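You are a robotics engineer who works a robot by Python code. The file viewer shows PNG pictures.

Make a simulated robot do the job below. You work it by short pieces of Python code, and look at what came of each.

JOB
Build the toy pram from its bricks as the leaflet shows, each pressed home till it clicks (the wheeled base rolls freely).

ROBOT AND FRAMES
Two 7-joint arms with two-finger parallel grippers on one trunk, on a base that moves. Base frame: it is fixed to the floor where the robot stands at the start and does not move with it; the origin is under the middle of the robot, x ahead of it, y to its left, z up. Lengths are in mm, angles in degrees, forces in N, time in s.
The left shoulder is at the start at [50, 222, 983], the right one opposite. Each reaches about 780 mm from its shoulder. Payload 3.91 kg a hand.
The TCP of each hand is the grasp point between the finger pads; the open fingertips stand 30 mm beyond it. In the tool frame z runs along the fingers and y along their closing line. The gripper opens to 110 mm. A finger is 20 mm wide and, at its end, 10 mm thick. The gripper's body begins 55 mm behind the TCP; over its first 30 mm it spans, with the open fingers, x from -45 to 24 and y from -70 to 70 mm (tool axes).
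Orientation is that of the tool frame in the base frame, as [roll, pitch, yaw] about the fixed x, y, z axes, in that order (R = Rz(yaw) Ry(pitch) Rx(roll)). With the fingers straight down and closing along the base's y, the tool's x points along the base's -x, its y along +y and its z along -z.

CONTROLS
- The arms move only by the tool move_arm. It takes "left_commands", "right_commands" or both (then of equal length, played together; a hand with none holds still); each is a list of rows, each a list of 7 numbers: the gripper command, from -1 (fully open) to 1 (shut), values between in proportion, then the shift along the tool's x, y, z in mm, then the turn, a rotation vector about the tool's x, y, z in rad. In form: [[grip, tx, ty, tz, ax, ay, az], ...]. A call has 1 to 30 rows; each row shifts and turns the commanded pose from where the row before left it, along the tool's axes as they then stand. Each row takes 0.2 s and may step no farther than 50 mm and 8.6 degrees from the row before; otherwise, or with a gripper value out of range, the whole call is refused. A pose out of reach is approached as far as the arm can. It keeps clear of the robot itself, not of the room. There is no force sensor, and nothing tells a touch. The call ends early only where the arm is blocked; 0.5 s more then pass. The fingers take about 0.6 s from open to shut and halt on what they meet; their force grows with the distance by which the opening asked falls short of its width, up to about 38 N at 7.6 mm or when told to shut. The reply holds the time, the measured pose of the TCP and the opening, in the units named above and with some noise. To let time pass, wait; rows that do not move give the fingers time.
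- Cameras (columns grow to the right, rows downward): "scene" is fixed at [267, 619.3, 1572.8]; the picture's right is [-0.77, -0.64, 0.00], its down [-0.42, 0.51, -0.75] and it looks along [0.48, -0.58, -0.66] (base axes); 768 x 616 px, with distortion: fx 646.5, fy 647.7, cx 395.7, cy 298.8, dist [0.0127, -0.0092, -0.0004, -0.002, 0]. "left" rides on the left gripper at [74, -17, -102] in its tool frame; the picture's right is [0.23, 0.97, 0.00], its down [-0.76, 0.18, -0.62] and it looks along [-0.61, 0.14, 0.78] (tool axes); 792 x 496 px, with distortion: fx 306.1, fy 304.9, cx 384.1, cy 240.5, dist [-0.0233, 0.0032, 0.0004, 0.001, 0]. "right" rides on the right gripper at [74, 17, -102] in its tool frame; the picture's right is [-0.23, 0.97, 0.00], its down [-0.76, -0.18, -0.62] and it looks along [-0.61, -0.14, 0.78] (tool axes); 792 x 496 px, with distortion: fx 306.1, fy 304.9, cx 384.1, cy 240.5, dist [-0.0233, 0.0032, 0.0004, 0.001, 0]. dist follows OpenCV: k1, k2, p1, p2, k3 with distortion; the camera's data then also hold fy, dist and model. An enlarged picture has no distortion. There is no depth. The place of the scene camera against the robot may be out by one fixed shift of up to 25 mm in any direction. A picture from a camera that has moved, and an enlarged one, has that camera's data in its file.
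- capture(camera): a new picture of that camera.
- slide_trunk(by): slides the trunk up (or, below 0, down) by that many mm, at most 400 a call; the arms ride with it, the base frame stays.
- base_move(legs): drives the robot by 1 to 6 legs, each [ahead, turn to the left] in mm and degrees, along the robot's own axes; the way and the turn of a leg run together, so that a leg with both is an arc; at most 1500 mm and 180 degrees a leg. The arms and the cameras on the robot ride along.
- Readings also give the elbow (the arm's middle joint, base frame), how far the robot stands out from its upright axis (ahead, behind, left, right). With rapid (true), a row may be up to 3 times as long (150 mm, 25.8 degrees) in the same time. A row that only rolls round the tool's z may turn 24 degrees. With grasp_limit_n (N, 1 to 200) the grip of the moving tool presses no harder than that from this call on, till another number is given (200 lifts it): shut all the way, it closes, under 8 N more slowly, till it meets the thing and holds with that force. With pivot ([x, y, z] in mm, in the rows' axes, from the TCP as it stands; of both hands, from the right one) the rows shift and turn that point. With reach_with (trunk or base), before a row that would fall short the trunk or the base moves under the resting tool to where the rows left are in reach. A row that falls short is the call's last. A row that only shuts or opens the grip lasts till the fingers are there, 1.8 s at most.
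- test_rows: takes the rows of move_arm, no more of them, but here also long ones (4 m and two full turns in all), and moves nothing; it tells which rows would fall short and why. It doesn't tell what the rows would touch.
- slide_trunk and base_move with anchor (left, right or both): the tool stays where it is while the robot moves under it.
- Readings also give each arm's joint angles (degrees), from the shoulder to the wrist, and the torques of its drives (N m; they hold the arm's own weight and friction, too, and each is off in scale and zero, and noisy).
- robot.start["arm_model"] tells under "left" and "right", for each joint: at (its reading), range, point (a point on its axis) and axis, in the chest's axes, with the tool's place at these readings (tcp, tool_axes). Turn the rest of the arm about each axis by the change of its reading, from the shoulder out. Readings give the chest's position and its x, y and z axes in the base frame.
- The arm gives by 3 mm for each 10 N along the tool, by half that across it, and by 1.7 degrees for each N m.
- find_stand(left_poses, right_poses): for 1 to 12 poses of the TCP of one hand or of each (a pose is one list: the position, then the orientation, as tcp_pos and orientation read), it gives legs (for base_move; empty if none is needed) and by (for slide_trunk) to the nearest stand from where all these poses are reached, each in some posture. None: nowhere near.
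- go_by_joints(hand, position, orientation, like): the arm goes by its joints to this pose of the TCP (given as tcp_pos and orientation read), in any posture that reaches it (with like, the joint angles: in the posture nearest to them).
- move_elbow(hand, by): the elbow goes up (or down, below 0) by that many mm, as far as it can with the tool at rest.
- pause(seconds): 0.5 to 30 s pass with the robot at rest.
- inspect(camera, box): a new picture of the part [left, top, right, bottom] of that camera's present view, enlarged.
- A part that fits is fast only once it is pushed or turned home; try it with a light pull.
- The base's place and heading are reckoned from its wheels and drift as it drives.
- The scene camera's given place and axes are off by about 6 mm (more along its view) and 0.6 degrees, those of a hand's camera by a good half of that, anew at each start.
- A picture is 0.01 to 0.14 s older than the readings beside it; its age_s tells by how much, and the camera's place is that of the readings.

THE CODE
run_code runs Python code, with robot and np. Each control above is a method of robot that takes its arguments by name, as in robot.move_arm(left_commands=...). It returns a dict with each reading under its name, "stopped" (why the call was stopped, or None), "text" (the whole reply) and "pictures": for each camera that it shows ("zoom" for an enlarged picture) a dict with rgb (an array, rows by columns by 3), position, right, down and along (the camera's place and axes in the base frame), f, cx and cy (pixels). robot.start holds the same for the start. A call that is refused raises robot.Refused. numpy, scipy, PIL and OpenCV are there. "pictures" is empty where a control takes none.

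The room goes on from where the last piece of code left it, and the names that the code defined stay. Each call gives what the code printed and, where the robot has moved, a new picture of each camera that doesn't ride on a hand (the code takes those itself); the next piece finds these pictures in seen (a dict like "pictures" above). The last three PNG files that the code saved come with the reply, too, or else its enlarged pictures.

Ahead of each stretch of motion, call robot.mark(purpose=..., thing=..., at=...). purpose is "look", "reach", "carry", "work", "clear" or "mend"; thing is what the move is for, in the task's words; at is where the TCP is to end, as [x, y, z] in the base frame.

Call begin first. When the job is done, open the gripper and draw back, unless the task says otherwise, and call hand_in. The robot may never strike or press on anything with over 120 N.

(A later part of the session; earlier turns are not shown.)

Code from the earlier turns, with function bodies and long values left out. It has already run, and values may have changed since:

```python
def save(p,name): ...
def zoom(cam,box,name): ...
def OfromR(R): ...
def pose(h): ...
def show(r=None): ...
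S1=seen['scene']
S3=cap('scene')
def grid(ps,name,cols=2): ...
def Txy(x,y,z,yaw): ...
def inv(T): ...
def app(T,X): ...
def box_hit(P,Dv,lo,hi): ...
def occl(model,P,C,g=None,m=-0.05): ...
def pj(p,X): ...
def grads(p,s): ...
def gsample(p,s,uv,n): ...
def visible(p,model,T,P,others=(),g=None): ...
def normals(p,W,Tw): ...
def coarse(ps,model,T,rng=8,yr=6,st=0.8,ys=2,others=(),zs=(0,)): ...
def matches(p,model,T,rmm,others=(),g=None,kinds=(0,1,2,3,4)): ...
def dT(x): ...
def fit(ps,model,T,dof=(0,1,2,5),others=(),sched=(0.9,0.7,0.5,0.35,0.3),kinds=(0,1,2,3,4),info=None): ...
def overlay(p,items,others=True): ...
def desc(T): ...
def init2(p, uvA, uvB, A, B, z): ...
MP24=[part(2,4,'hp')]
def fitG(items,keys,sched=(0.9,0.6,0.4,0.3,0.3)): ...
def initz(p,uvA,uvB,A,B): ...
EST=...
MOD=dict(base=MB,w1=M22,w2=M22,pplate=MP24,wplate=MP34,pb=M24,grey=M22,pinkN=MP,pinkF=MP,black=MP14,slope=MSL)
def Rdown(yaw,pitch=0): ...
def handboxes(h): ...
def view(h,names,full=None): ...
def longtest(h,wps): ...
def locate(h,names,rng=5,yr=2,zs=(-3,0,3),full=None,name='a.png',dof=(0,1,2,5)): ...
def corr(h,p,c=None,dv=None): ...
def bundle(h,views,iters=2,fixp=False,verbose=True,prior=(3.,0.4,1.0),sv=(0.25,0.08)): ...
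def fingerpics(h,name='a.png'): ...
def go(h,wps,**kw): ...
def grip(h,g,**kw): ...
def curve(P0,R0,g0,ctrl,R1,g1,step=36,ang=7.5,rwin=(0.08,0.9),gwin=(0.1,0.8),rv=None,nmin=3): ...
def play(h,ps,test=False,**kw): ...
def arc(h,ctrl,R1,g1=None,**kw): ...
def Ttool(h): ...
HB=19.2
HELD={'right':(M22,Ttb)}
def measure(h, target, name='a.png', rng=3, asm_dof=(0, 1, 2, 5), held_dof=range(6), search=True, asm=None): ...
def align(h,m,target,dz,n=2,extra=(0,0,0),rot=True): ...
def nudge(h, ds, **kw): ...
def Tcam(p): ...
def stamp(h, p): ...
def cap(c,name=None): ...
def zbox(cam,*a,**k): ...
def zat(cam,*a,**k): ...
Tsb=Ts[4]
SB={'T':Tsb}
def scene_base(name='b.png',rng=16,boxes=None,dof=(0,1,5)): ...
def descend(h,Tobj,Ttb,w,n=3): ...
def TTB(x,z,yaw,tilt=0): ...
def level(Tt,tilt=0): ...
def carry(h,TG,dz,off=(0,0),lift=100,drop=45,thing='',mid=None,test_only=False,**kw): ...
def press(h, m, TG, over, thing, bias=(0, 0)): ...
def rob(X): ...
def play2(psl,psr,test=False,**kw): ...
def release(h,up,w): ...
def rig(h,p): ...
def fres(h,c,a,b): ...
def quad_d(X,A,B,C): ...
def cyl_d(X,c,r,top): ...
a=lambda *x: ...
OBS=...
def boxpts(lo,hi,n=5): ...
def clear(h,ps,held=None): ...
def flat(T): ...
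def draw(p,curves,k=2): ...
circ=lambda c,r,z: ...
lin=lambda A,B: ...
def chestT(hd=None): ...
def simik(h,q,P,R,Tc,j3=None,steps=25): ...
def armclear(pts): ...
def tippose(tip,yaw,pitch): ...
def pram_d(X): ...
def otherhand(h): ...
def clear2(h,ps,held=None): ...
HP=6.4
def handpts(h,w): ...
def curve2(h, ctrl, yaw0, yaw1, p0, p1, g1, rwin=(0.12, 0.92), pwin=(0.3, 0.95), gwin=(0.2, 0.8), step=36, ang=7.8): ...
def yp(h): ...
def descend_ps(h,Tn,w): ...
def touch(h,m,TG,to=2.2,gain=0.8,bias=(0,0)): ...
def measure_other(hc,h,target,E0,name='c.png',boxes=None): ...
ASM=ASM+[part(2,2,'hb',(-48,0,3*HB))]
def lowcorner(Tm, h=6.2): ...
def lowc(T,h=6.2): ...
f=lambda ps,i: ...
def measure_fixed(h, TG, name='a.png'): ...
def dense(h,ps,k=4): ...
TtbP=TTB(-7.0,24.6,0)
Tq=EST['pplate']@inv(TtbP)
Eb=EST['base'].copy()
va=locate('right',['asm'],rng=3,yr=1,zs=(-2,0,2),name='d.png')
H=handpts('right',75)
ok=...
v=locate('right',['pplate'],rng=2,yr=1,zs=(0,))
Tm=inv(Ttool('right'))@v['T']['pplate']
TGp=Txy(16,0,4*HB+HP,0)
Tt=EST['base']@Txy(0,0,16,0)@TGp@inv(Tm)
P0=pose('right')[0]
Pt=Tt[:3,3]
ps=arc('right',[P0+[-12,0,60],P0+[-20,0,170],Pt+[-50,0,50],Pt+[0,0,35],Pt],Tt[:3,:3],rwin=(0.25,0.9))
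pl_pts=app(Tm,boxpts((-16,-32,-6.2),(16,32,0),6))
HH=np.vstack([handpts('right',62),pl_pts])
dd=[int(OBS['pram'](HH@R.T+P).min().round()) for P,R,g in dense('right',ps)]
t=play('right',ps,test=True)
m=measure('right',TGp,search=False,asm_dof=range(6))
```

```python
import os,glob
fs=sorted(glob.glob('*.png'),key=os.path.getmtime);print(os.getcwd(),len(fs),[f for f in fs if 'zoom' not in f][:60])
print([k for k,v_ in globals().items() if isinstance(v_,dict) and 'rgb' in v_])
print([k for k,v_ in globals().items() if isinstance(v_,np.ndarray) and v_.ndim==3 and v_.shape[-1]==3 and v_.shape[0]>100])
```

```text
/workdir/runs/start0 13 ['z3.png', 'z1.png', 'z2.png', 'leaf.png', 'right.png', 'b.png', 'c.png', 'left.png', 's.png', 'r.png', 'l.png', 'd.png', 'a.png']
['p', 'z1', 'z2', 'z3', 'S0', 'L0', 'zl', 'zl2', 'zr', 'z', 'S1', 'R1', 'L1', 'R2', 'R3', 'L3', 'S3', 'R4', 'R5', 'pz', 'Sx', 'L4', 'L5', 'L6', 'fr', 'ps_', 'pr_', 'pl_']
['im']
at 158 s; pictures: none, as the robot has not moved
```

View /workdir/runs/start0/leaf.png

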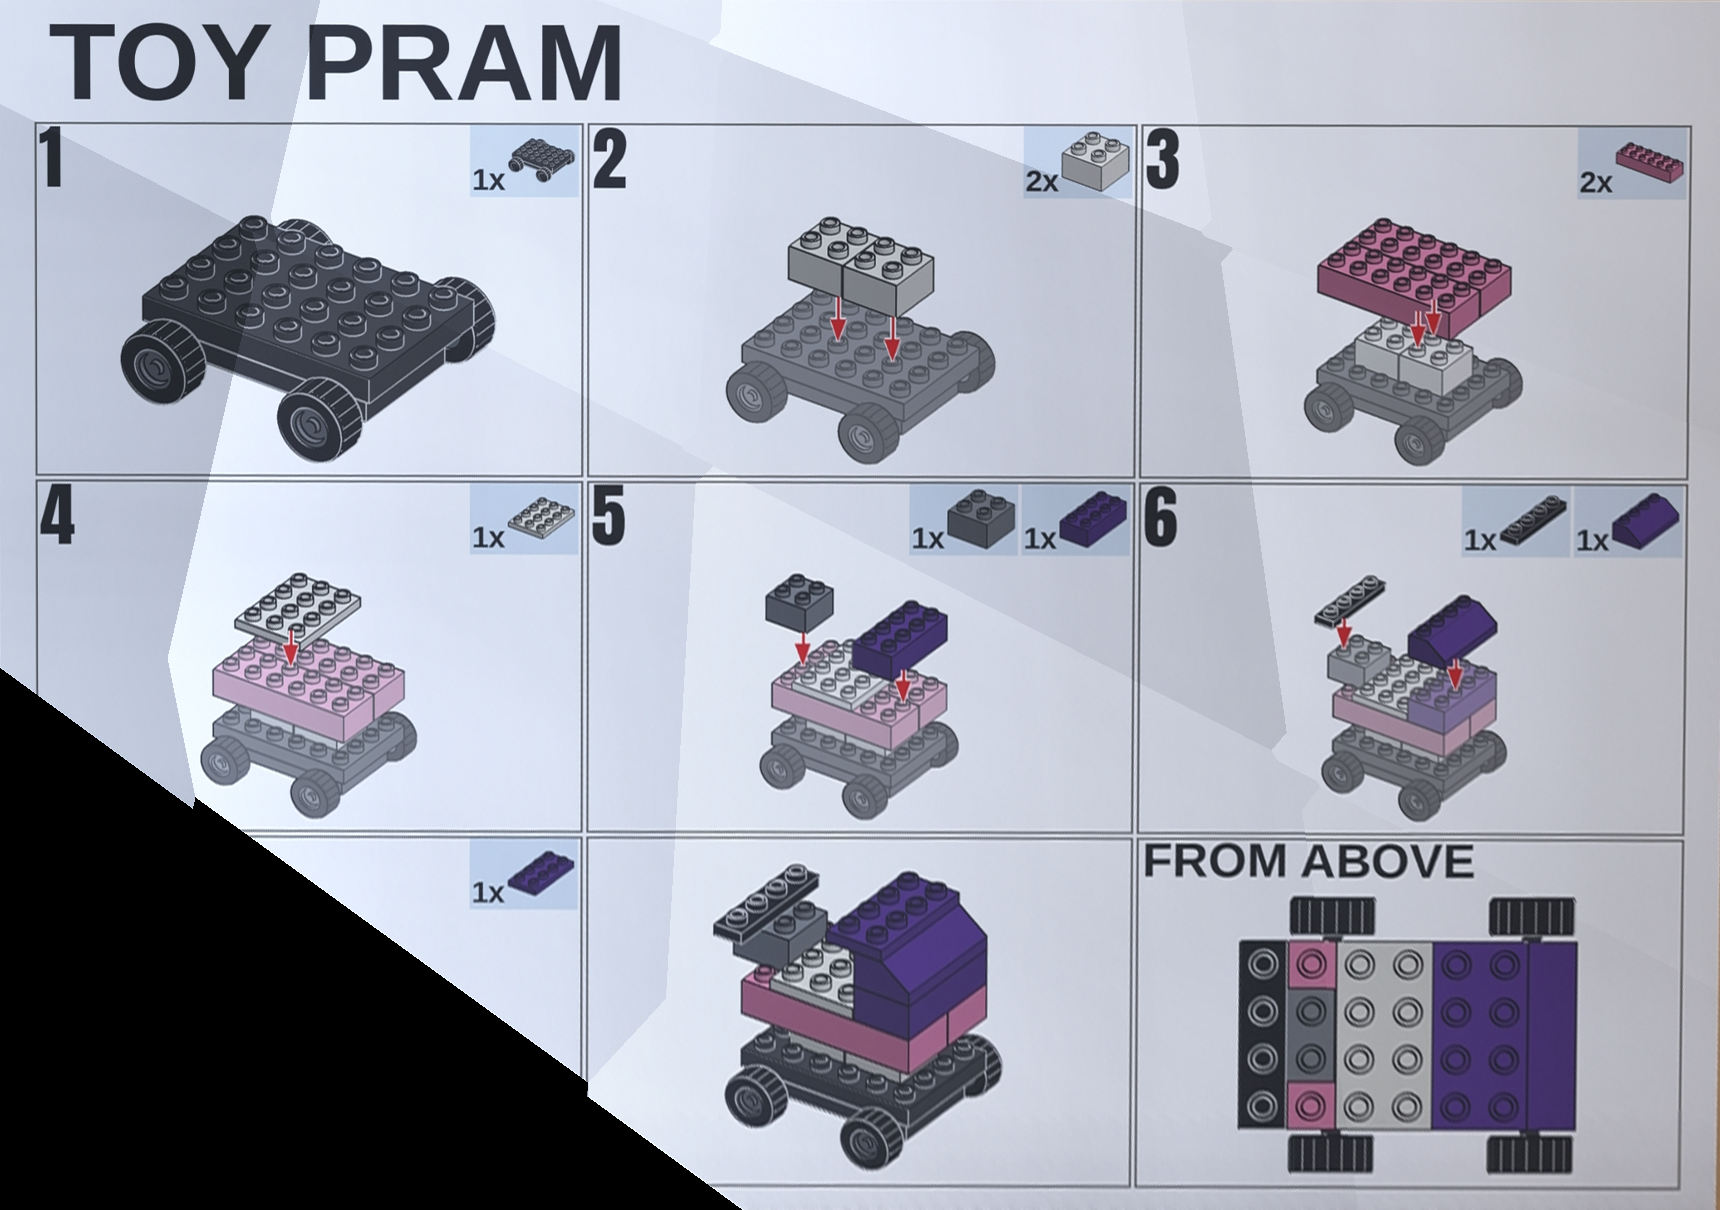

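```python
align('right',m,TGp,5.6)
m=measure('right',TGp,rng=2,asm_dof=range(6))
```

```text
right at [737.3  77.3 946.1] err [ 2.27  0.36 -0.12] rot err [-0.01  0.34 -0.15] w 62.9 t 158.8 q [89.0, 16.4, -106.4, 100.8, -94.0, 73.3, -3.2] elb [743.0, -202.6, 1215.5] chest z 1228.5
held in tool xyz [-6.5   0.2  24.52] tilt -179.85 -0.21 yaw -0.29 n 438 rms 0.064
base xyz [738.91  56.65 832.14] tilt 0.14 -0.26 yaw 98.49 n 881 rms 0.145
held vs target xyz [-1.22 -1.27  6.12] tilt 0.31 -0.04 yaw 0.00
at 159 s; pictures: scene, a.png
```

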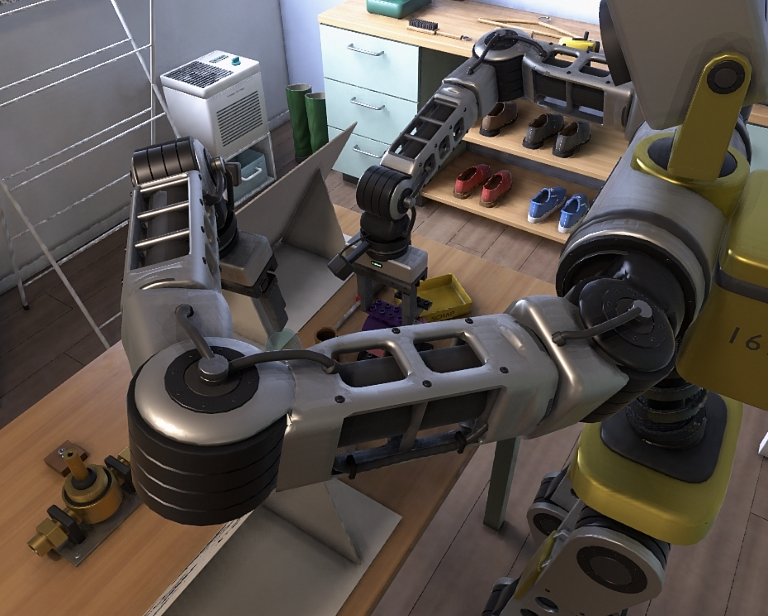

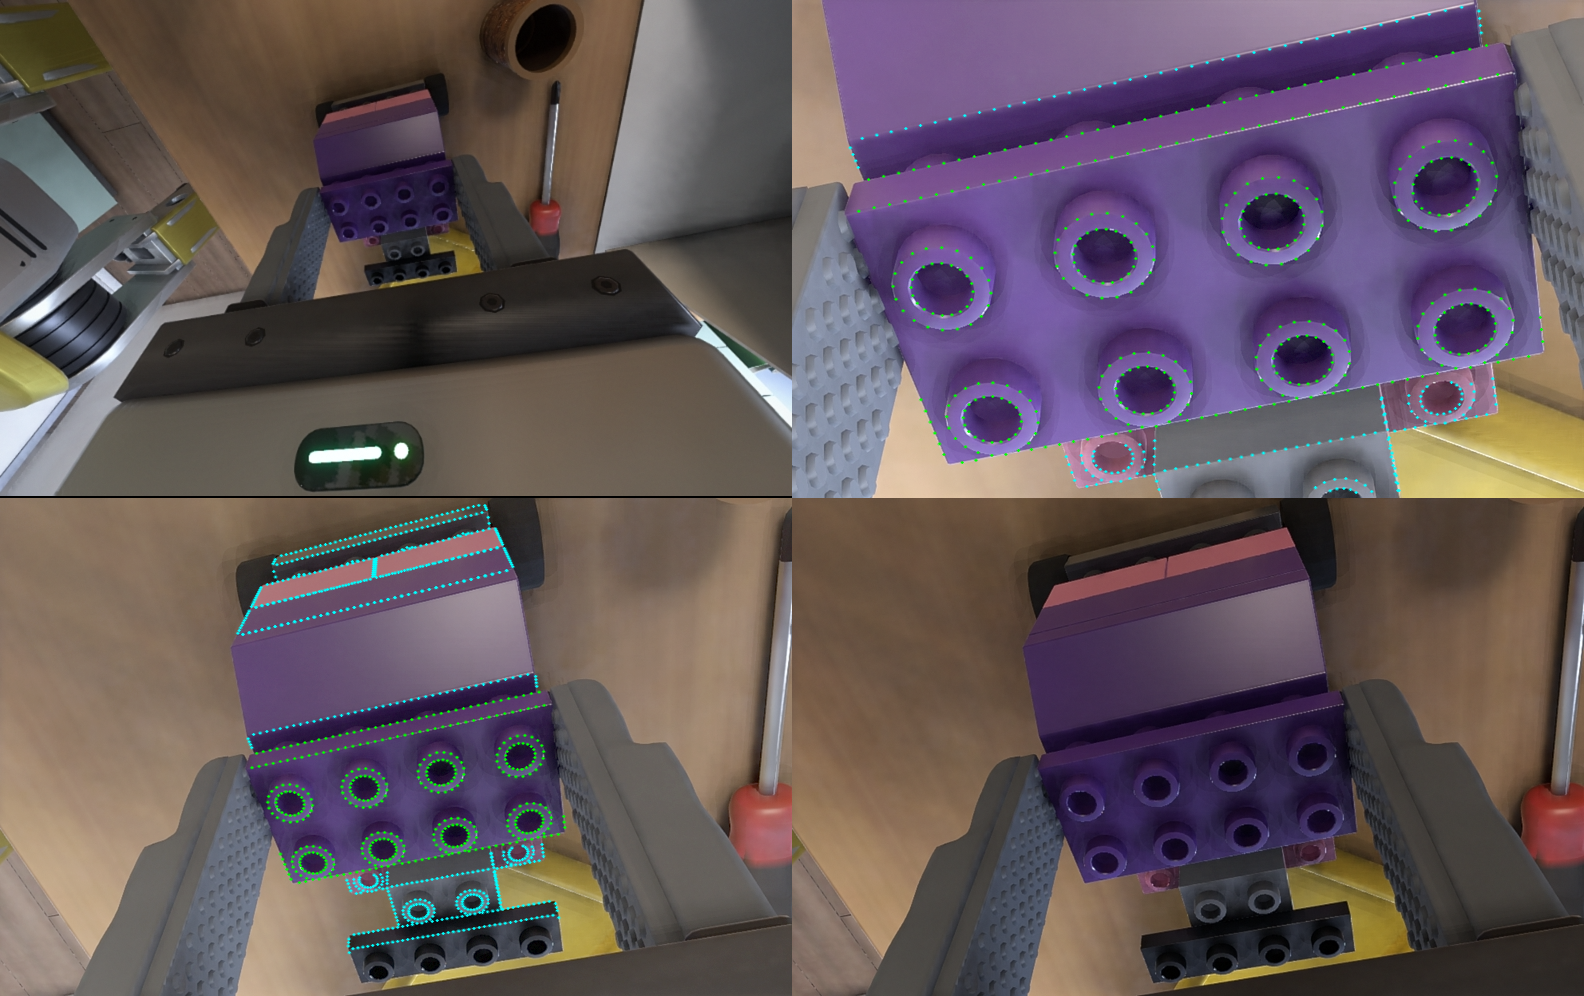

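```python
Tg=m['Ta']@TGp;e=m['E'][:3,3];d=-0.75*(Tg[:3,:3]@np.array([e[0],e[1],0]))
nudge('right',[d+[0,0,-0.4],[0,0,-0.8],[0,0,-2.3]])
m=measure_fixed('right',TGp)
```

```text
right asked [-1.08  0.76 -3.49] went [-1.6  1.6 -2.7] at [735.7  78.9 943.4] [-180.0, -0.5, 98.3] w 62.9 stopped None t 159.7 tq [11.25, 0.19, 4.51, 0.53, 0.21, -0.18, 0.16]
base xyz [739.31  57.5  832.43] tilt -0.08 -0.23 yaw 98.70 866 0.134
held vs target xyz [-0.23  0.05  3.13] tilt 0.23 -0.06 yaw -0.11
at 160 s; pictures: scene, a.png
```

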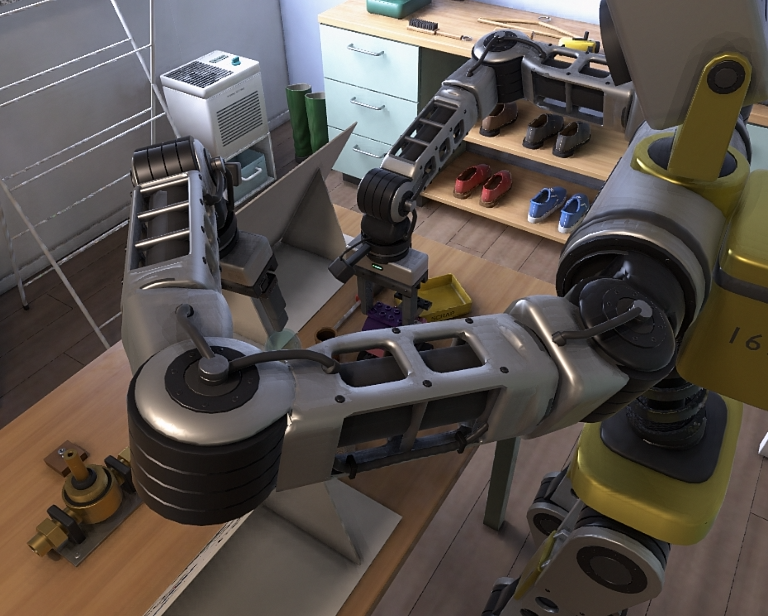

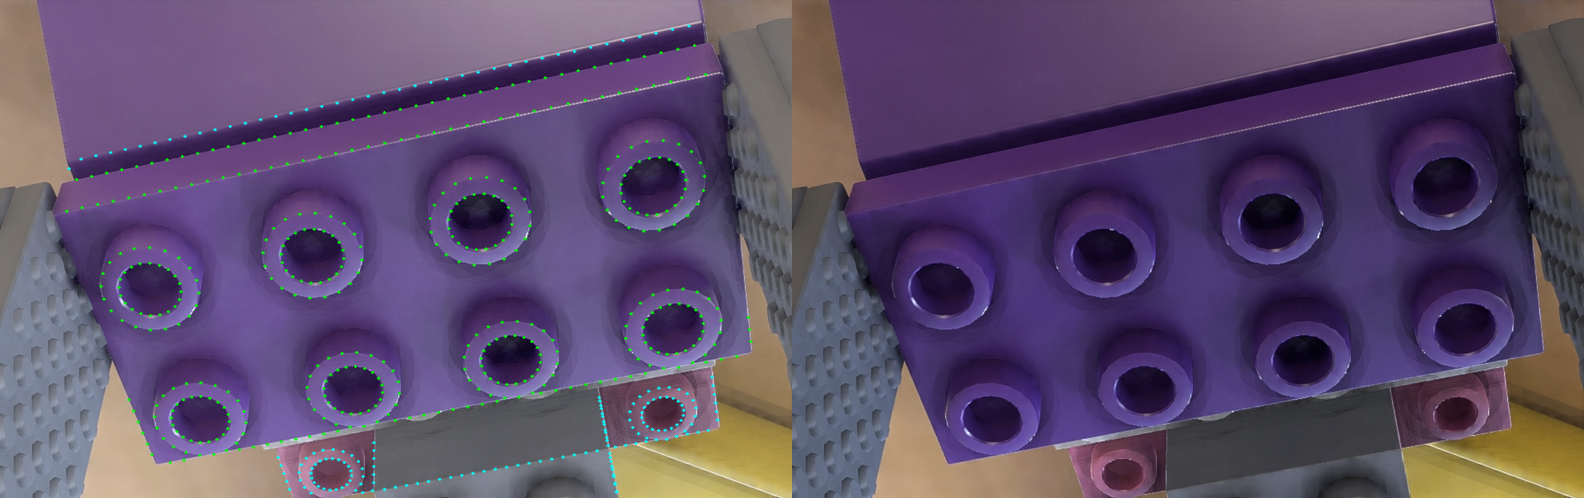

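```python
press('right',m,TGp,7.5,'purple 2x4 plate',bias=(-0.2,0))
EST['base']=flat(Ttool('right')@HELD['right'][1]@inv(TGp))
m=measure('right',TGp,rng=3,asm_dof=range(6))
```

```text
right asked [  0.05   0.03 -10.63] went [-0.1  0.  -3.3] at [735.6  78.9 940.1] [179.9, -0.6, 98.3] w 62.9 stopped None t 160.9 tq [6.44, 0.95, 0.05, 0.49, -0.17, -0.18, 0.25]
held in tool xyz [-6.54  0.18 24.56] tilt -179.84 -0.22 yaw -0.27 n 438 rms 0.064
base xyz [739.    57.23 832.59] tilt 0.01 0.03 yaw 98.64 n 867 rms 0.133
held vs target xyz [-0.39 -0.07 -0.31] tilt 0.05 -0.40 yaw -0.06
at 161 s; pictures: scene, a.png
```

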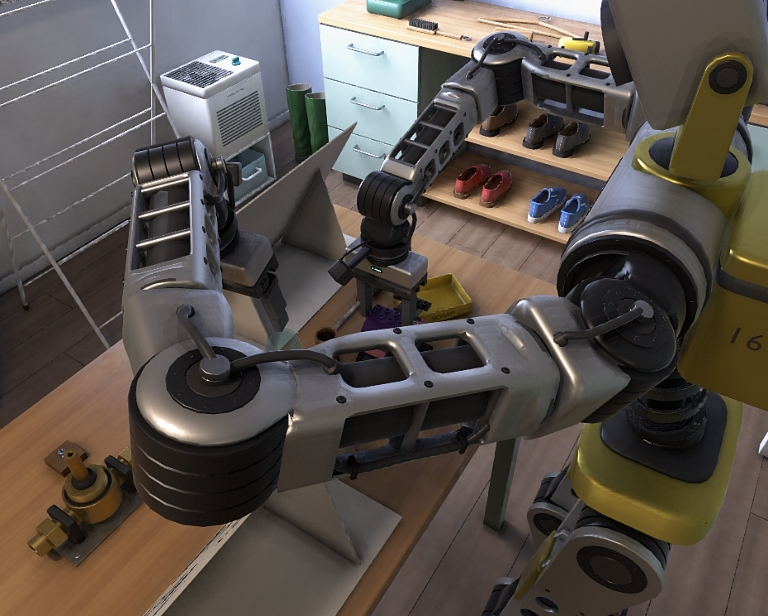

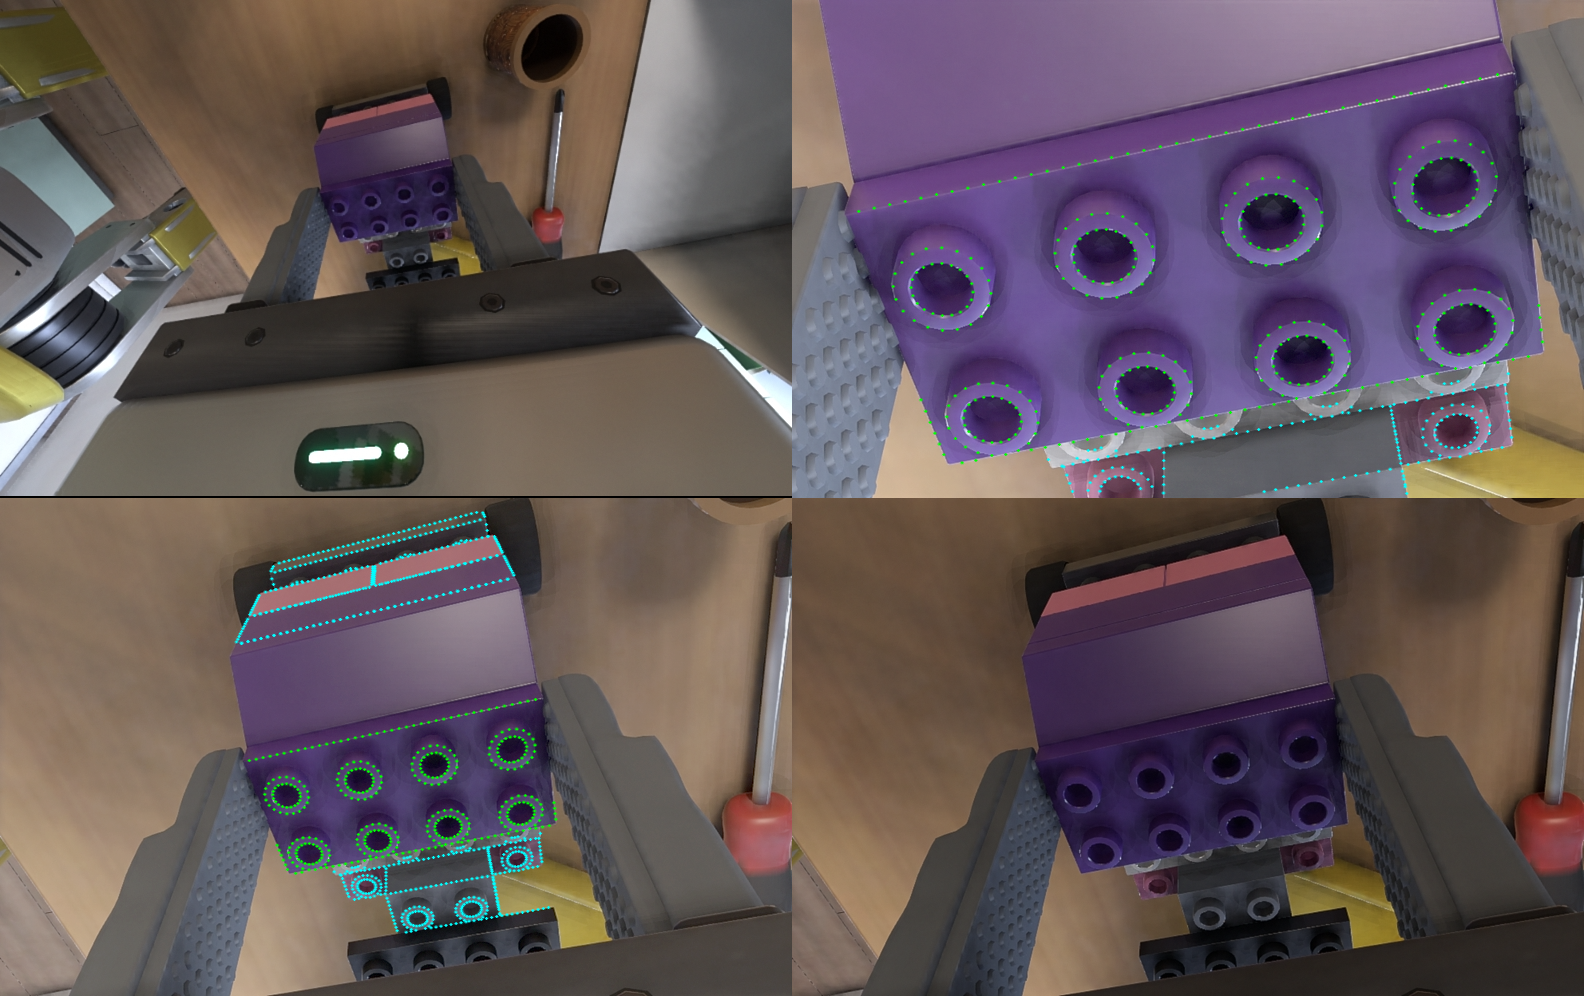

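```python
P0,R0=pose('right');Pe=P0+[-25,5,140]
robot.mark(purpose='clear',thing='purple 2x4 plate',at=[float(x) for x in Pe])
release('right',7.8,84)
ASM.append(dict(MP24[0],off=np.array([16,0,4*HB+HP])))
P0,R0=pose('right');ps=arc('right',[P0+[0,0,90],Pe],R0,-1.0,gwin=(0.2,0.9));clear2('right',ps);t=play('right',ps,test=True);print(t)
if 'every' in t[0]: play('right',ps)
MOD['asm']=ASM;EST['asm']=flat(EST['base'])
v=locate('right',['asm'],rng=4,yr=1,zs=(-2,0,2),dof=range(6))
Ta=v['T']['asm'];pz=corr('right',v['pics']['asm'][0])
for i,pt in enumerate(ASM):
    try:
        info={};T=fit([pz],[pt],Ta,dof=(0,1,2),others=[([q for q in ASM if q is not pt],Ta)],sched=(0.9,0.6,0.4),info=info)
        print(i,pt['nx'],pt['ny'],pt['h'],pt['off'],(inv(Ta)@T)[:3,3].round(2),info['n'])
    except Exception as e: print(i,pt['nx'],pt['ny'],'hidden')
save(v['pics']['asm'][0],'d.png')
zs_=zoom('scene',[330,260,480,380],'c.png')
```

```text
right released [734.4, 78.0, 940.6] 84.0 None
clearance {'brown': 78, 'pram': 11}
to other hand 80
('every row is in reach', 6)
right at [ 712.1   86.6 1080.1] err [1.5 2.7 0. ] rot err [ 0.33 -0.15 -0.  ] w 109.8 t 163.4 q [102.0, 16.8, -93.7, 106.0, -78.9, 86.1, 0.2] elb [738.2, -203.4, 1285.2] chest z 1224.2
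asm xyz [737.38  58.93 832.41] tilt 0.11 -0.37 yaw 98.64 n 1650 rms 0.156
0 6 4 hbase [0. 0. 0.] [0.24 0.03 2.41] 87
1 2 2 hidden
2 2 2 hidden
3 6 2 hb [ 0.  16.  38.4] [0.09 0.11 0.29] 84
4 6 2 hb [  0.  -16.   38.4] [ 0.1  -0.02  0.56] 83
5 3 4 hp [-8.   0.  44.8] [0.51 0.04 1.2 ] 218
6 2 4 hidden
7 2 2 hb [-48.    0.   57.6] [1.27 0.08 2.44] 135
8 1 4 hp [-56.   0.  64.] [ 0.08 -0.06  0.  ] 283
9 2 4 hidden
10 2 4 hp [16.   0.  83.2] [0.18 0.01 0.54] 446
at 163 s; pictures: scene, a.png, d.png, c.png
```

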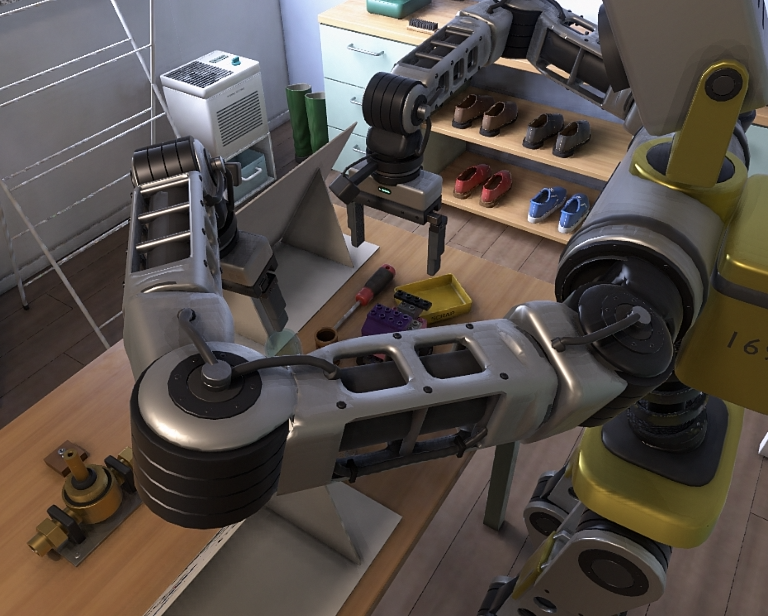

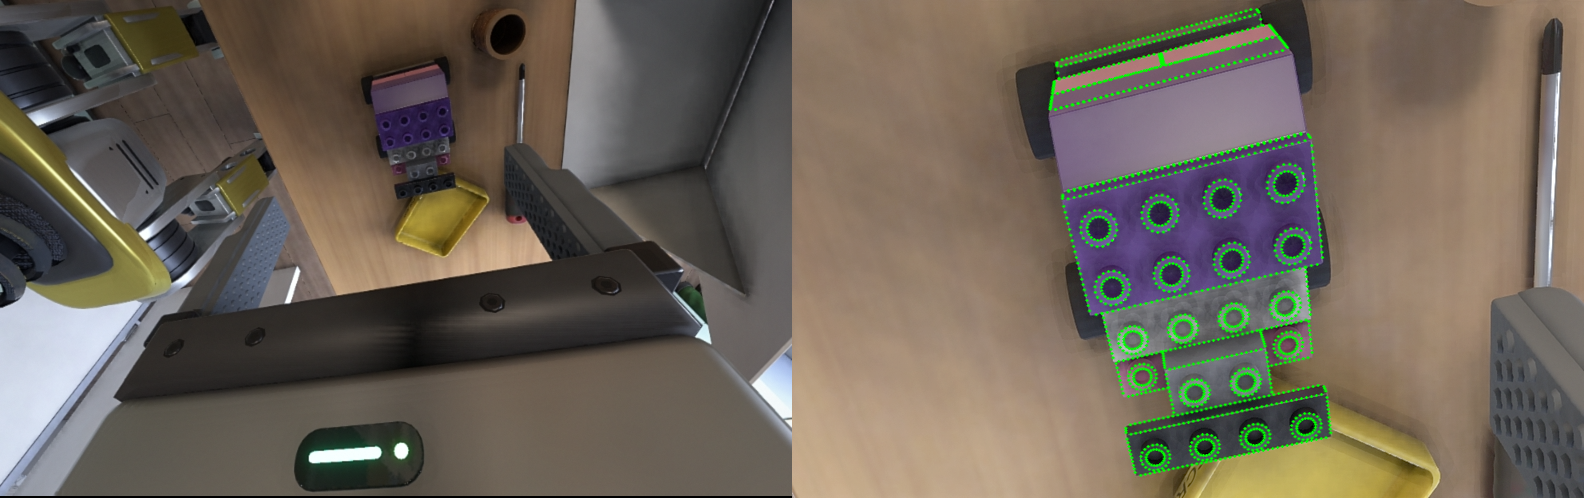

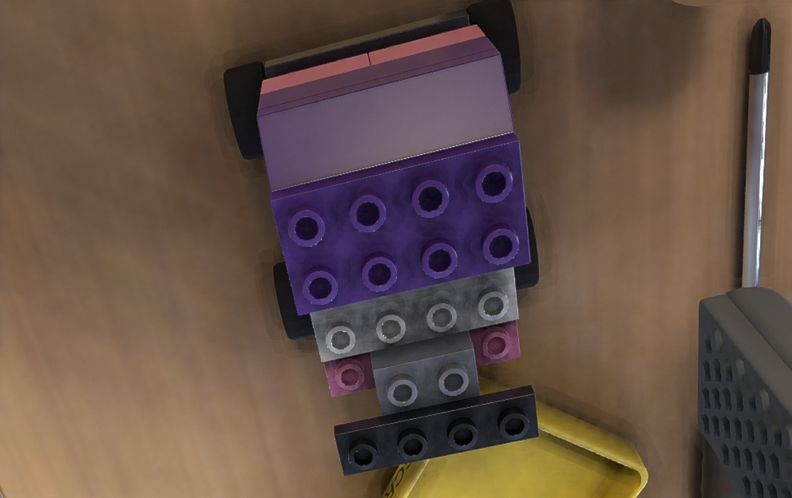

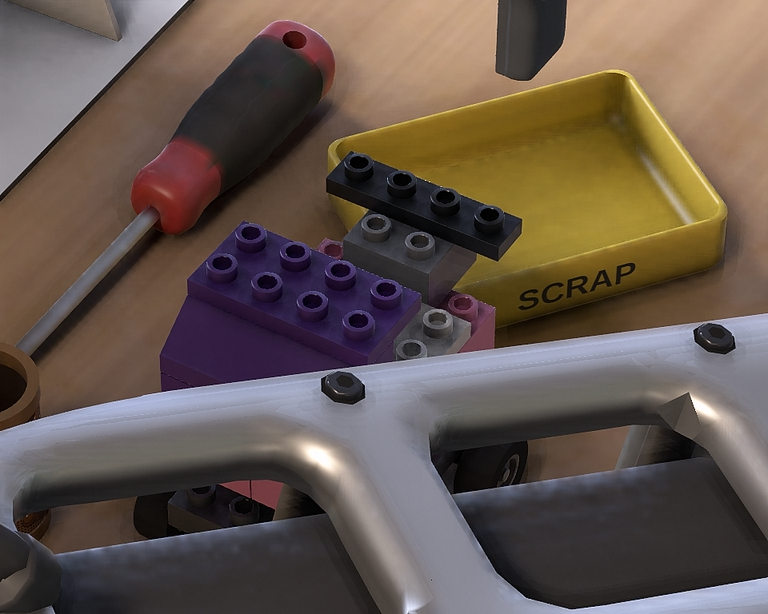

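```python
def heights(p,Ta):
    out=[]
    for i,pt in enumerate(ASM):
        try:
            info={};T=fit([p],[pt],Ta,dof=(2,),others=[([q for q in ASM if q is not pt],Ta)],sched=(1.2,0.8,0.5),info=info)
            out.append((i,round(float((inv(Ta)@T)[2,3]),2),info['n']))
        except Exception as e: pass
    return out
print('hand camera',heights(pz,Ta))
ps2=zat('scene',cap('scene'),app(SB['T'],[0,0,60]))
top=[ASM[i] for i in (5,7,8,10)]
Tsc=coarse([ps2],top,SB['T'],rng=14,st=0.8,yr=2,ys=1);Tsc=fit([ps2],top,Tsc,dof=(0,1,5));print('scene',desc(inv(Tsb)@Tsc),heights(ps2,Tsc))
grid([overlay(ps2,[(ASM,Tsc)]),ps2['rgb']],'c.png')
from PIL import Image
Image.fromarray(np.hstack([S1['rgb'],S3['rgb'],cap('scene')['rgb']])).save('b.png')
pl_=cap('left','l.png');show()
```

```text
hand camera [(0, 1.02, 87), (3, 0.07, 84), (4, 0.29, 83), (5, 0.04, 198), (6, -2.51, 14), (7, -0.12, 132), (8, -0.12, 284), (10, 0.04, 446)]
scene xyz [-12.69   0.51   0.  ] tilt 0.00 0.00 yaw 0.38 [(0, 0.01, 178), (3, -0.11, 111), (4, 0.07, 32), (5, -0.03, 109), (6, 1.43, 41), (7, -0.12, 139), (8, -0.11, 278), (9, -0.47, 5), (10, 0.07, 441)]
left [749.5, 316.8, 1108.4] [179.8, -13.9, -72.1] w 83.6 q [112.9, 56.5, -106.1, 104.2, -68.6, 79.0, -37.0] elb [492.6, 514.4, 1287.4]
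right [712.1, 86.6, 1080.1] [-179.9, -0.7, 98.3] w 109.8 q [102.0, 16.8, -93.7, 106.0, -78.9, 86.1, 0.2] elb [738.2, -203.4, 1285.2]
t 163.4 base [355.6, 27.5, 9.8] chest [358.6, 24.2, 1224.2] stopped None
at 163 s; pictures: c.png, l.png
```

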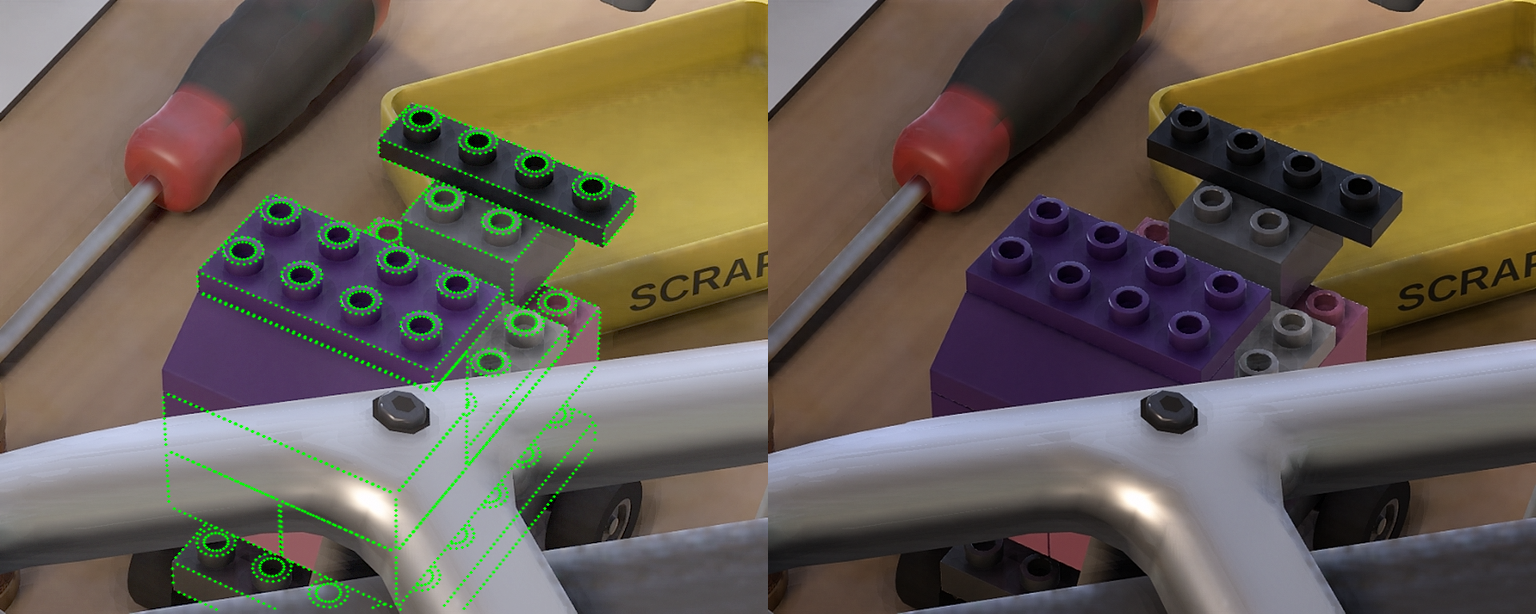

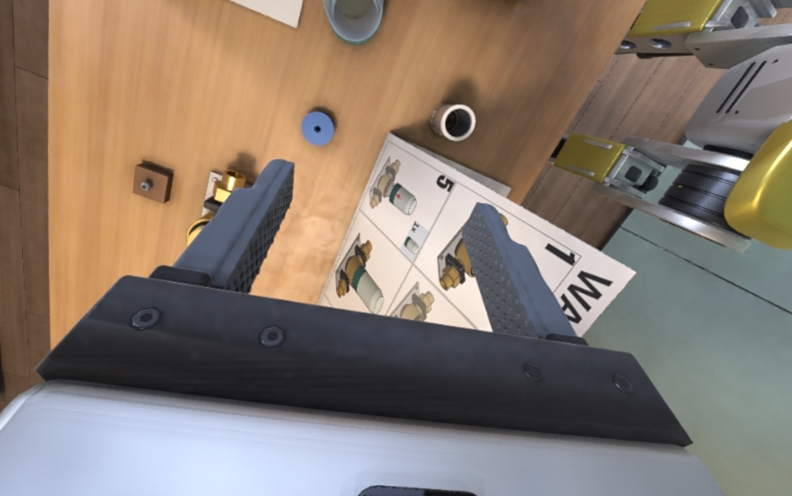

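View /workdir/runs/start0/b.png

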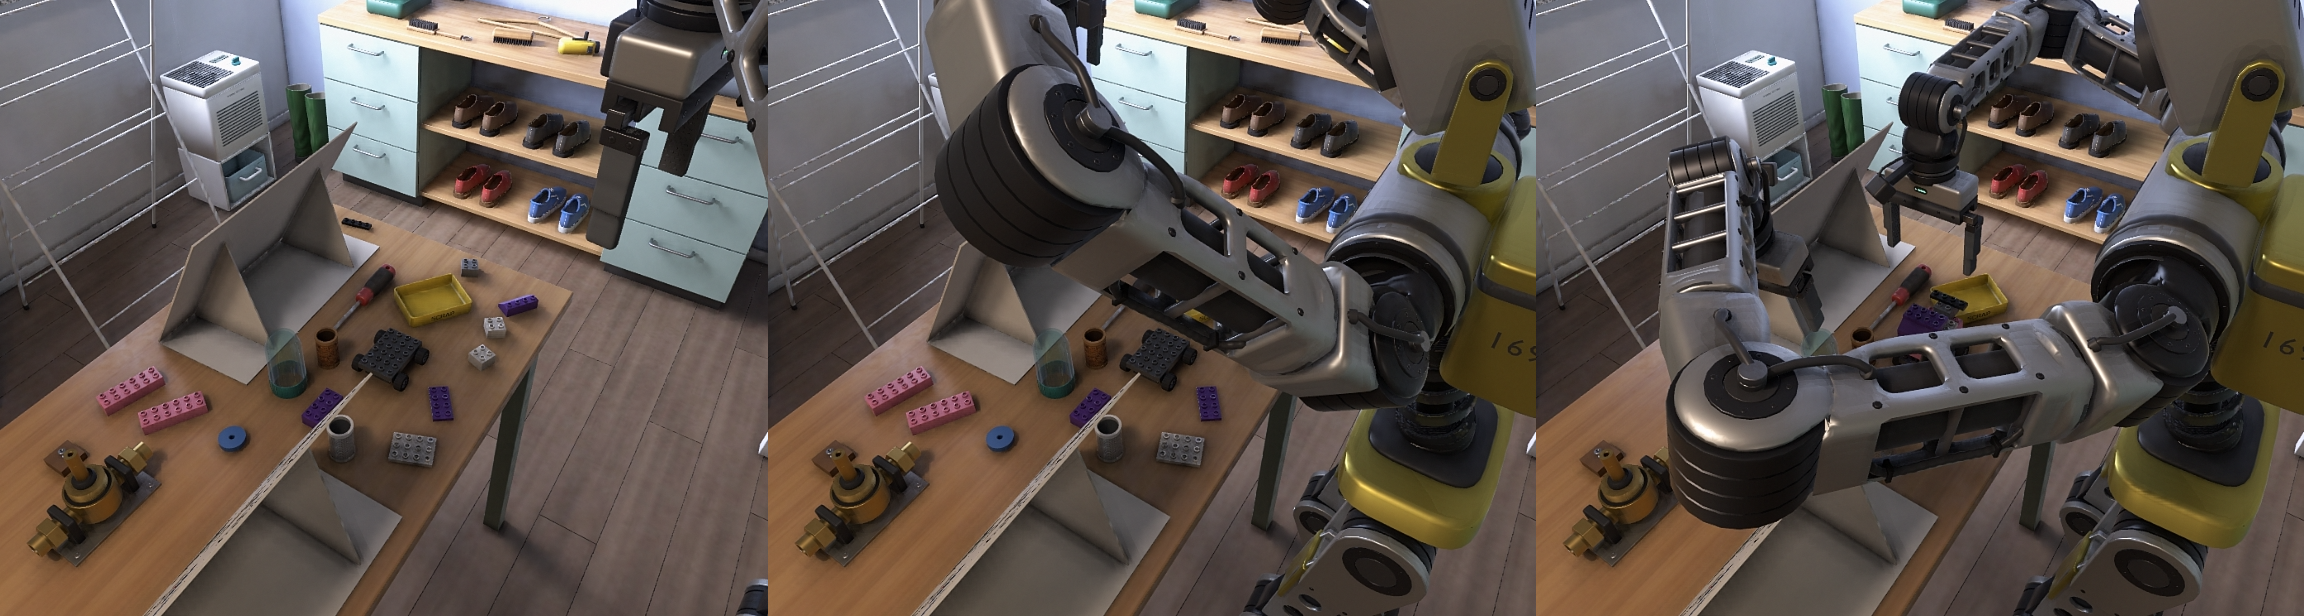

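Request:
hand_in()

```text
Handed in.
```

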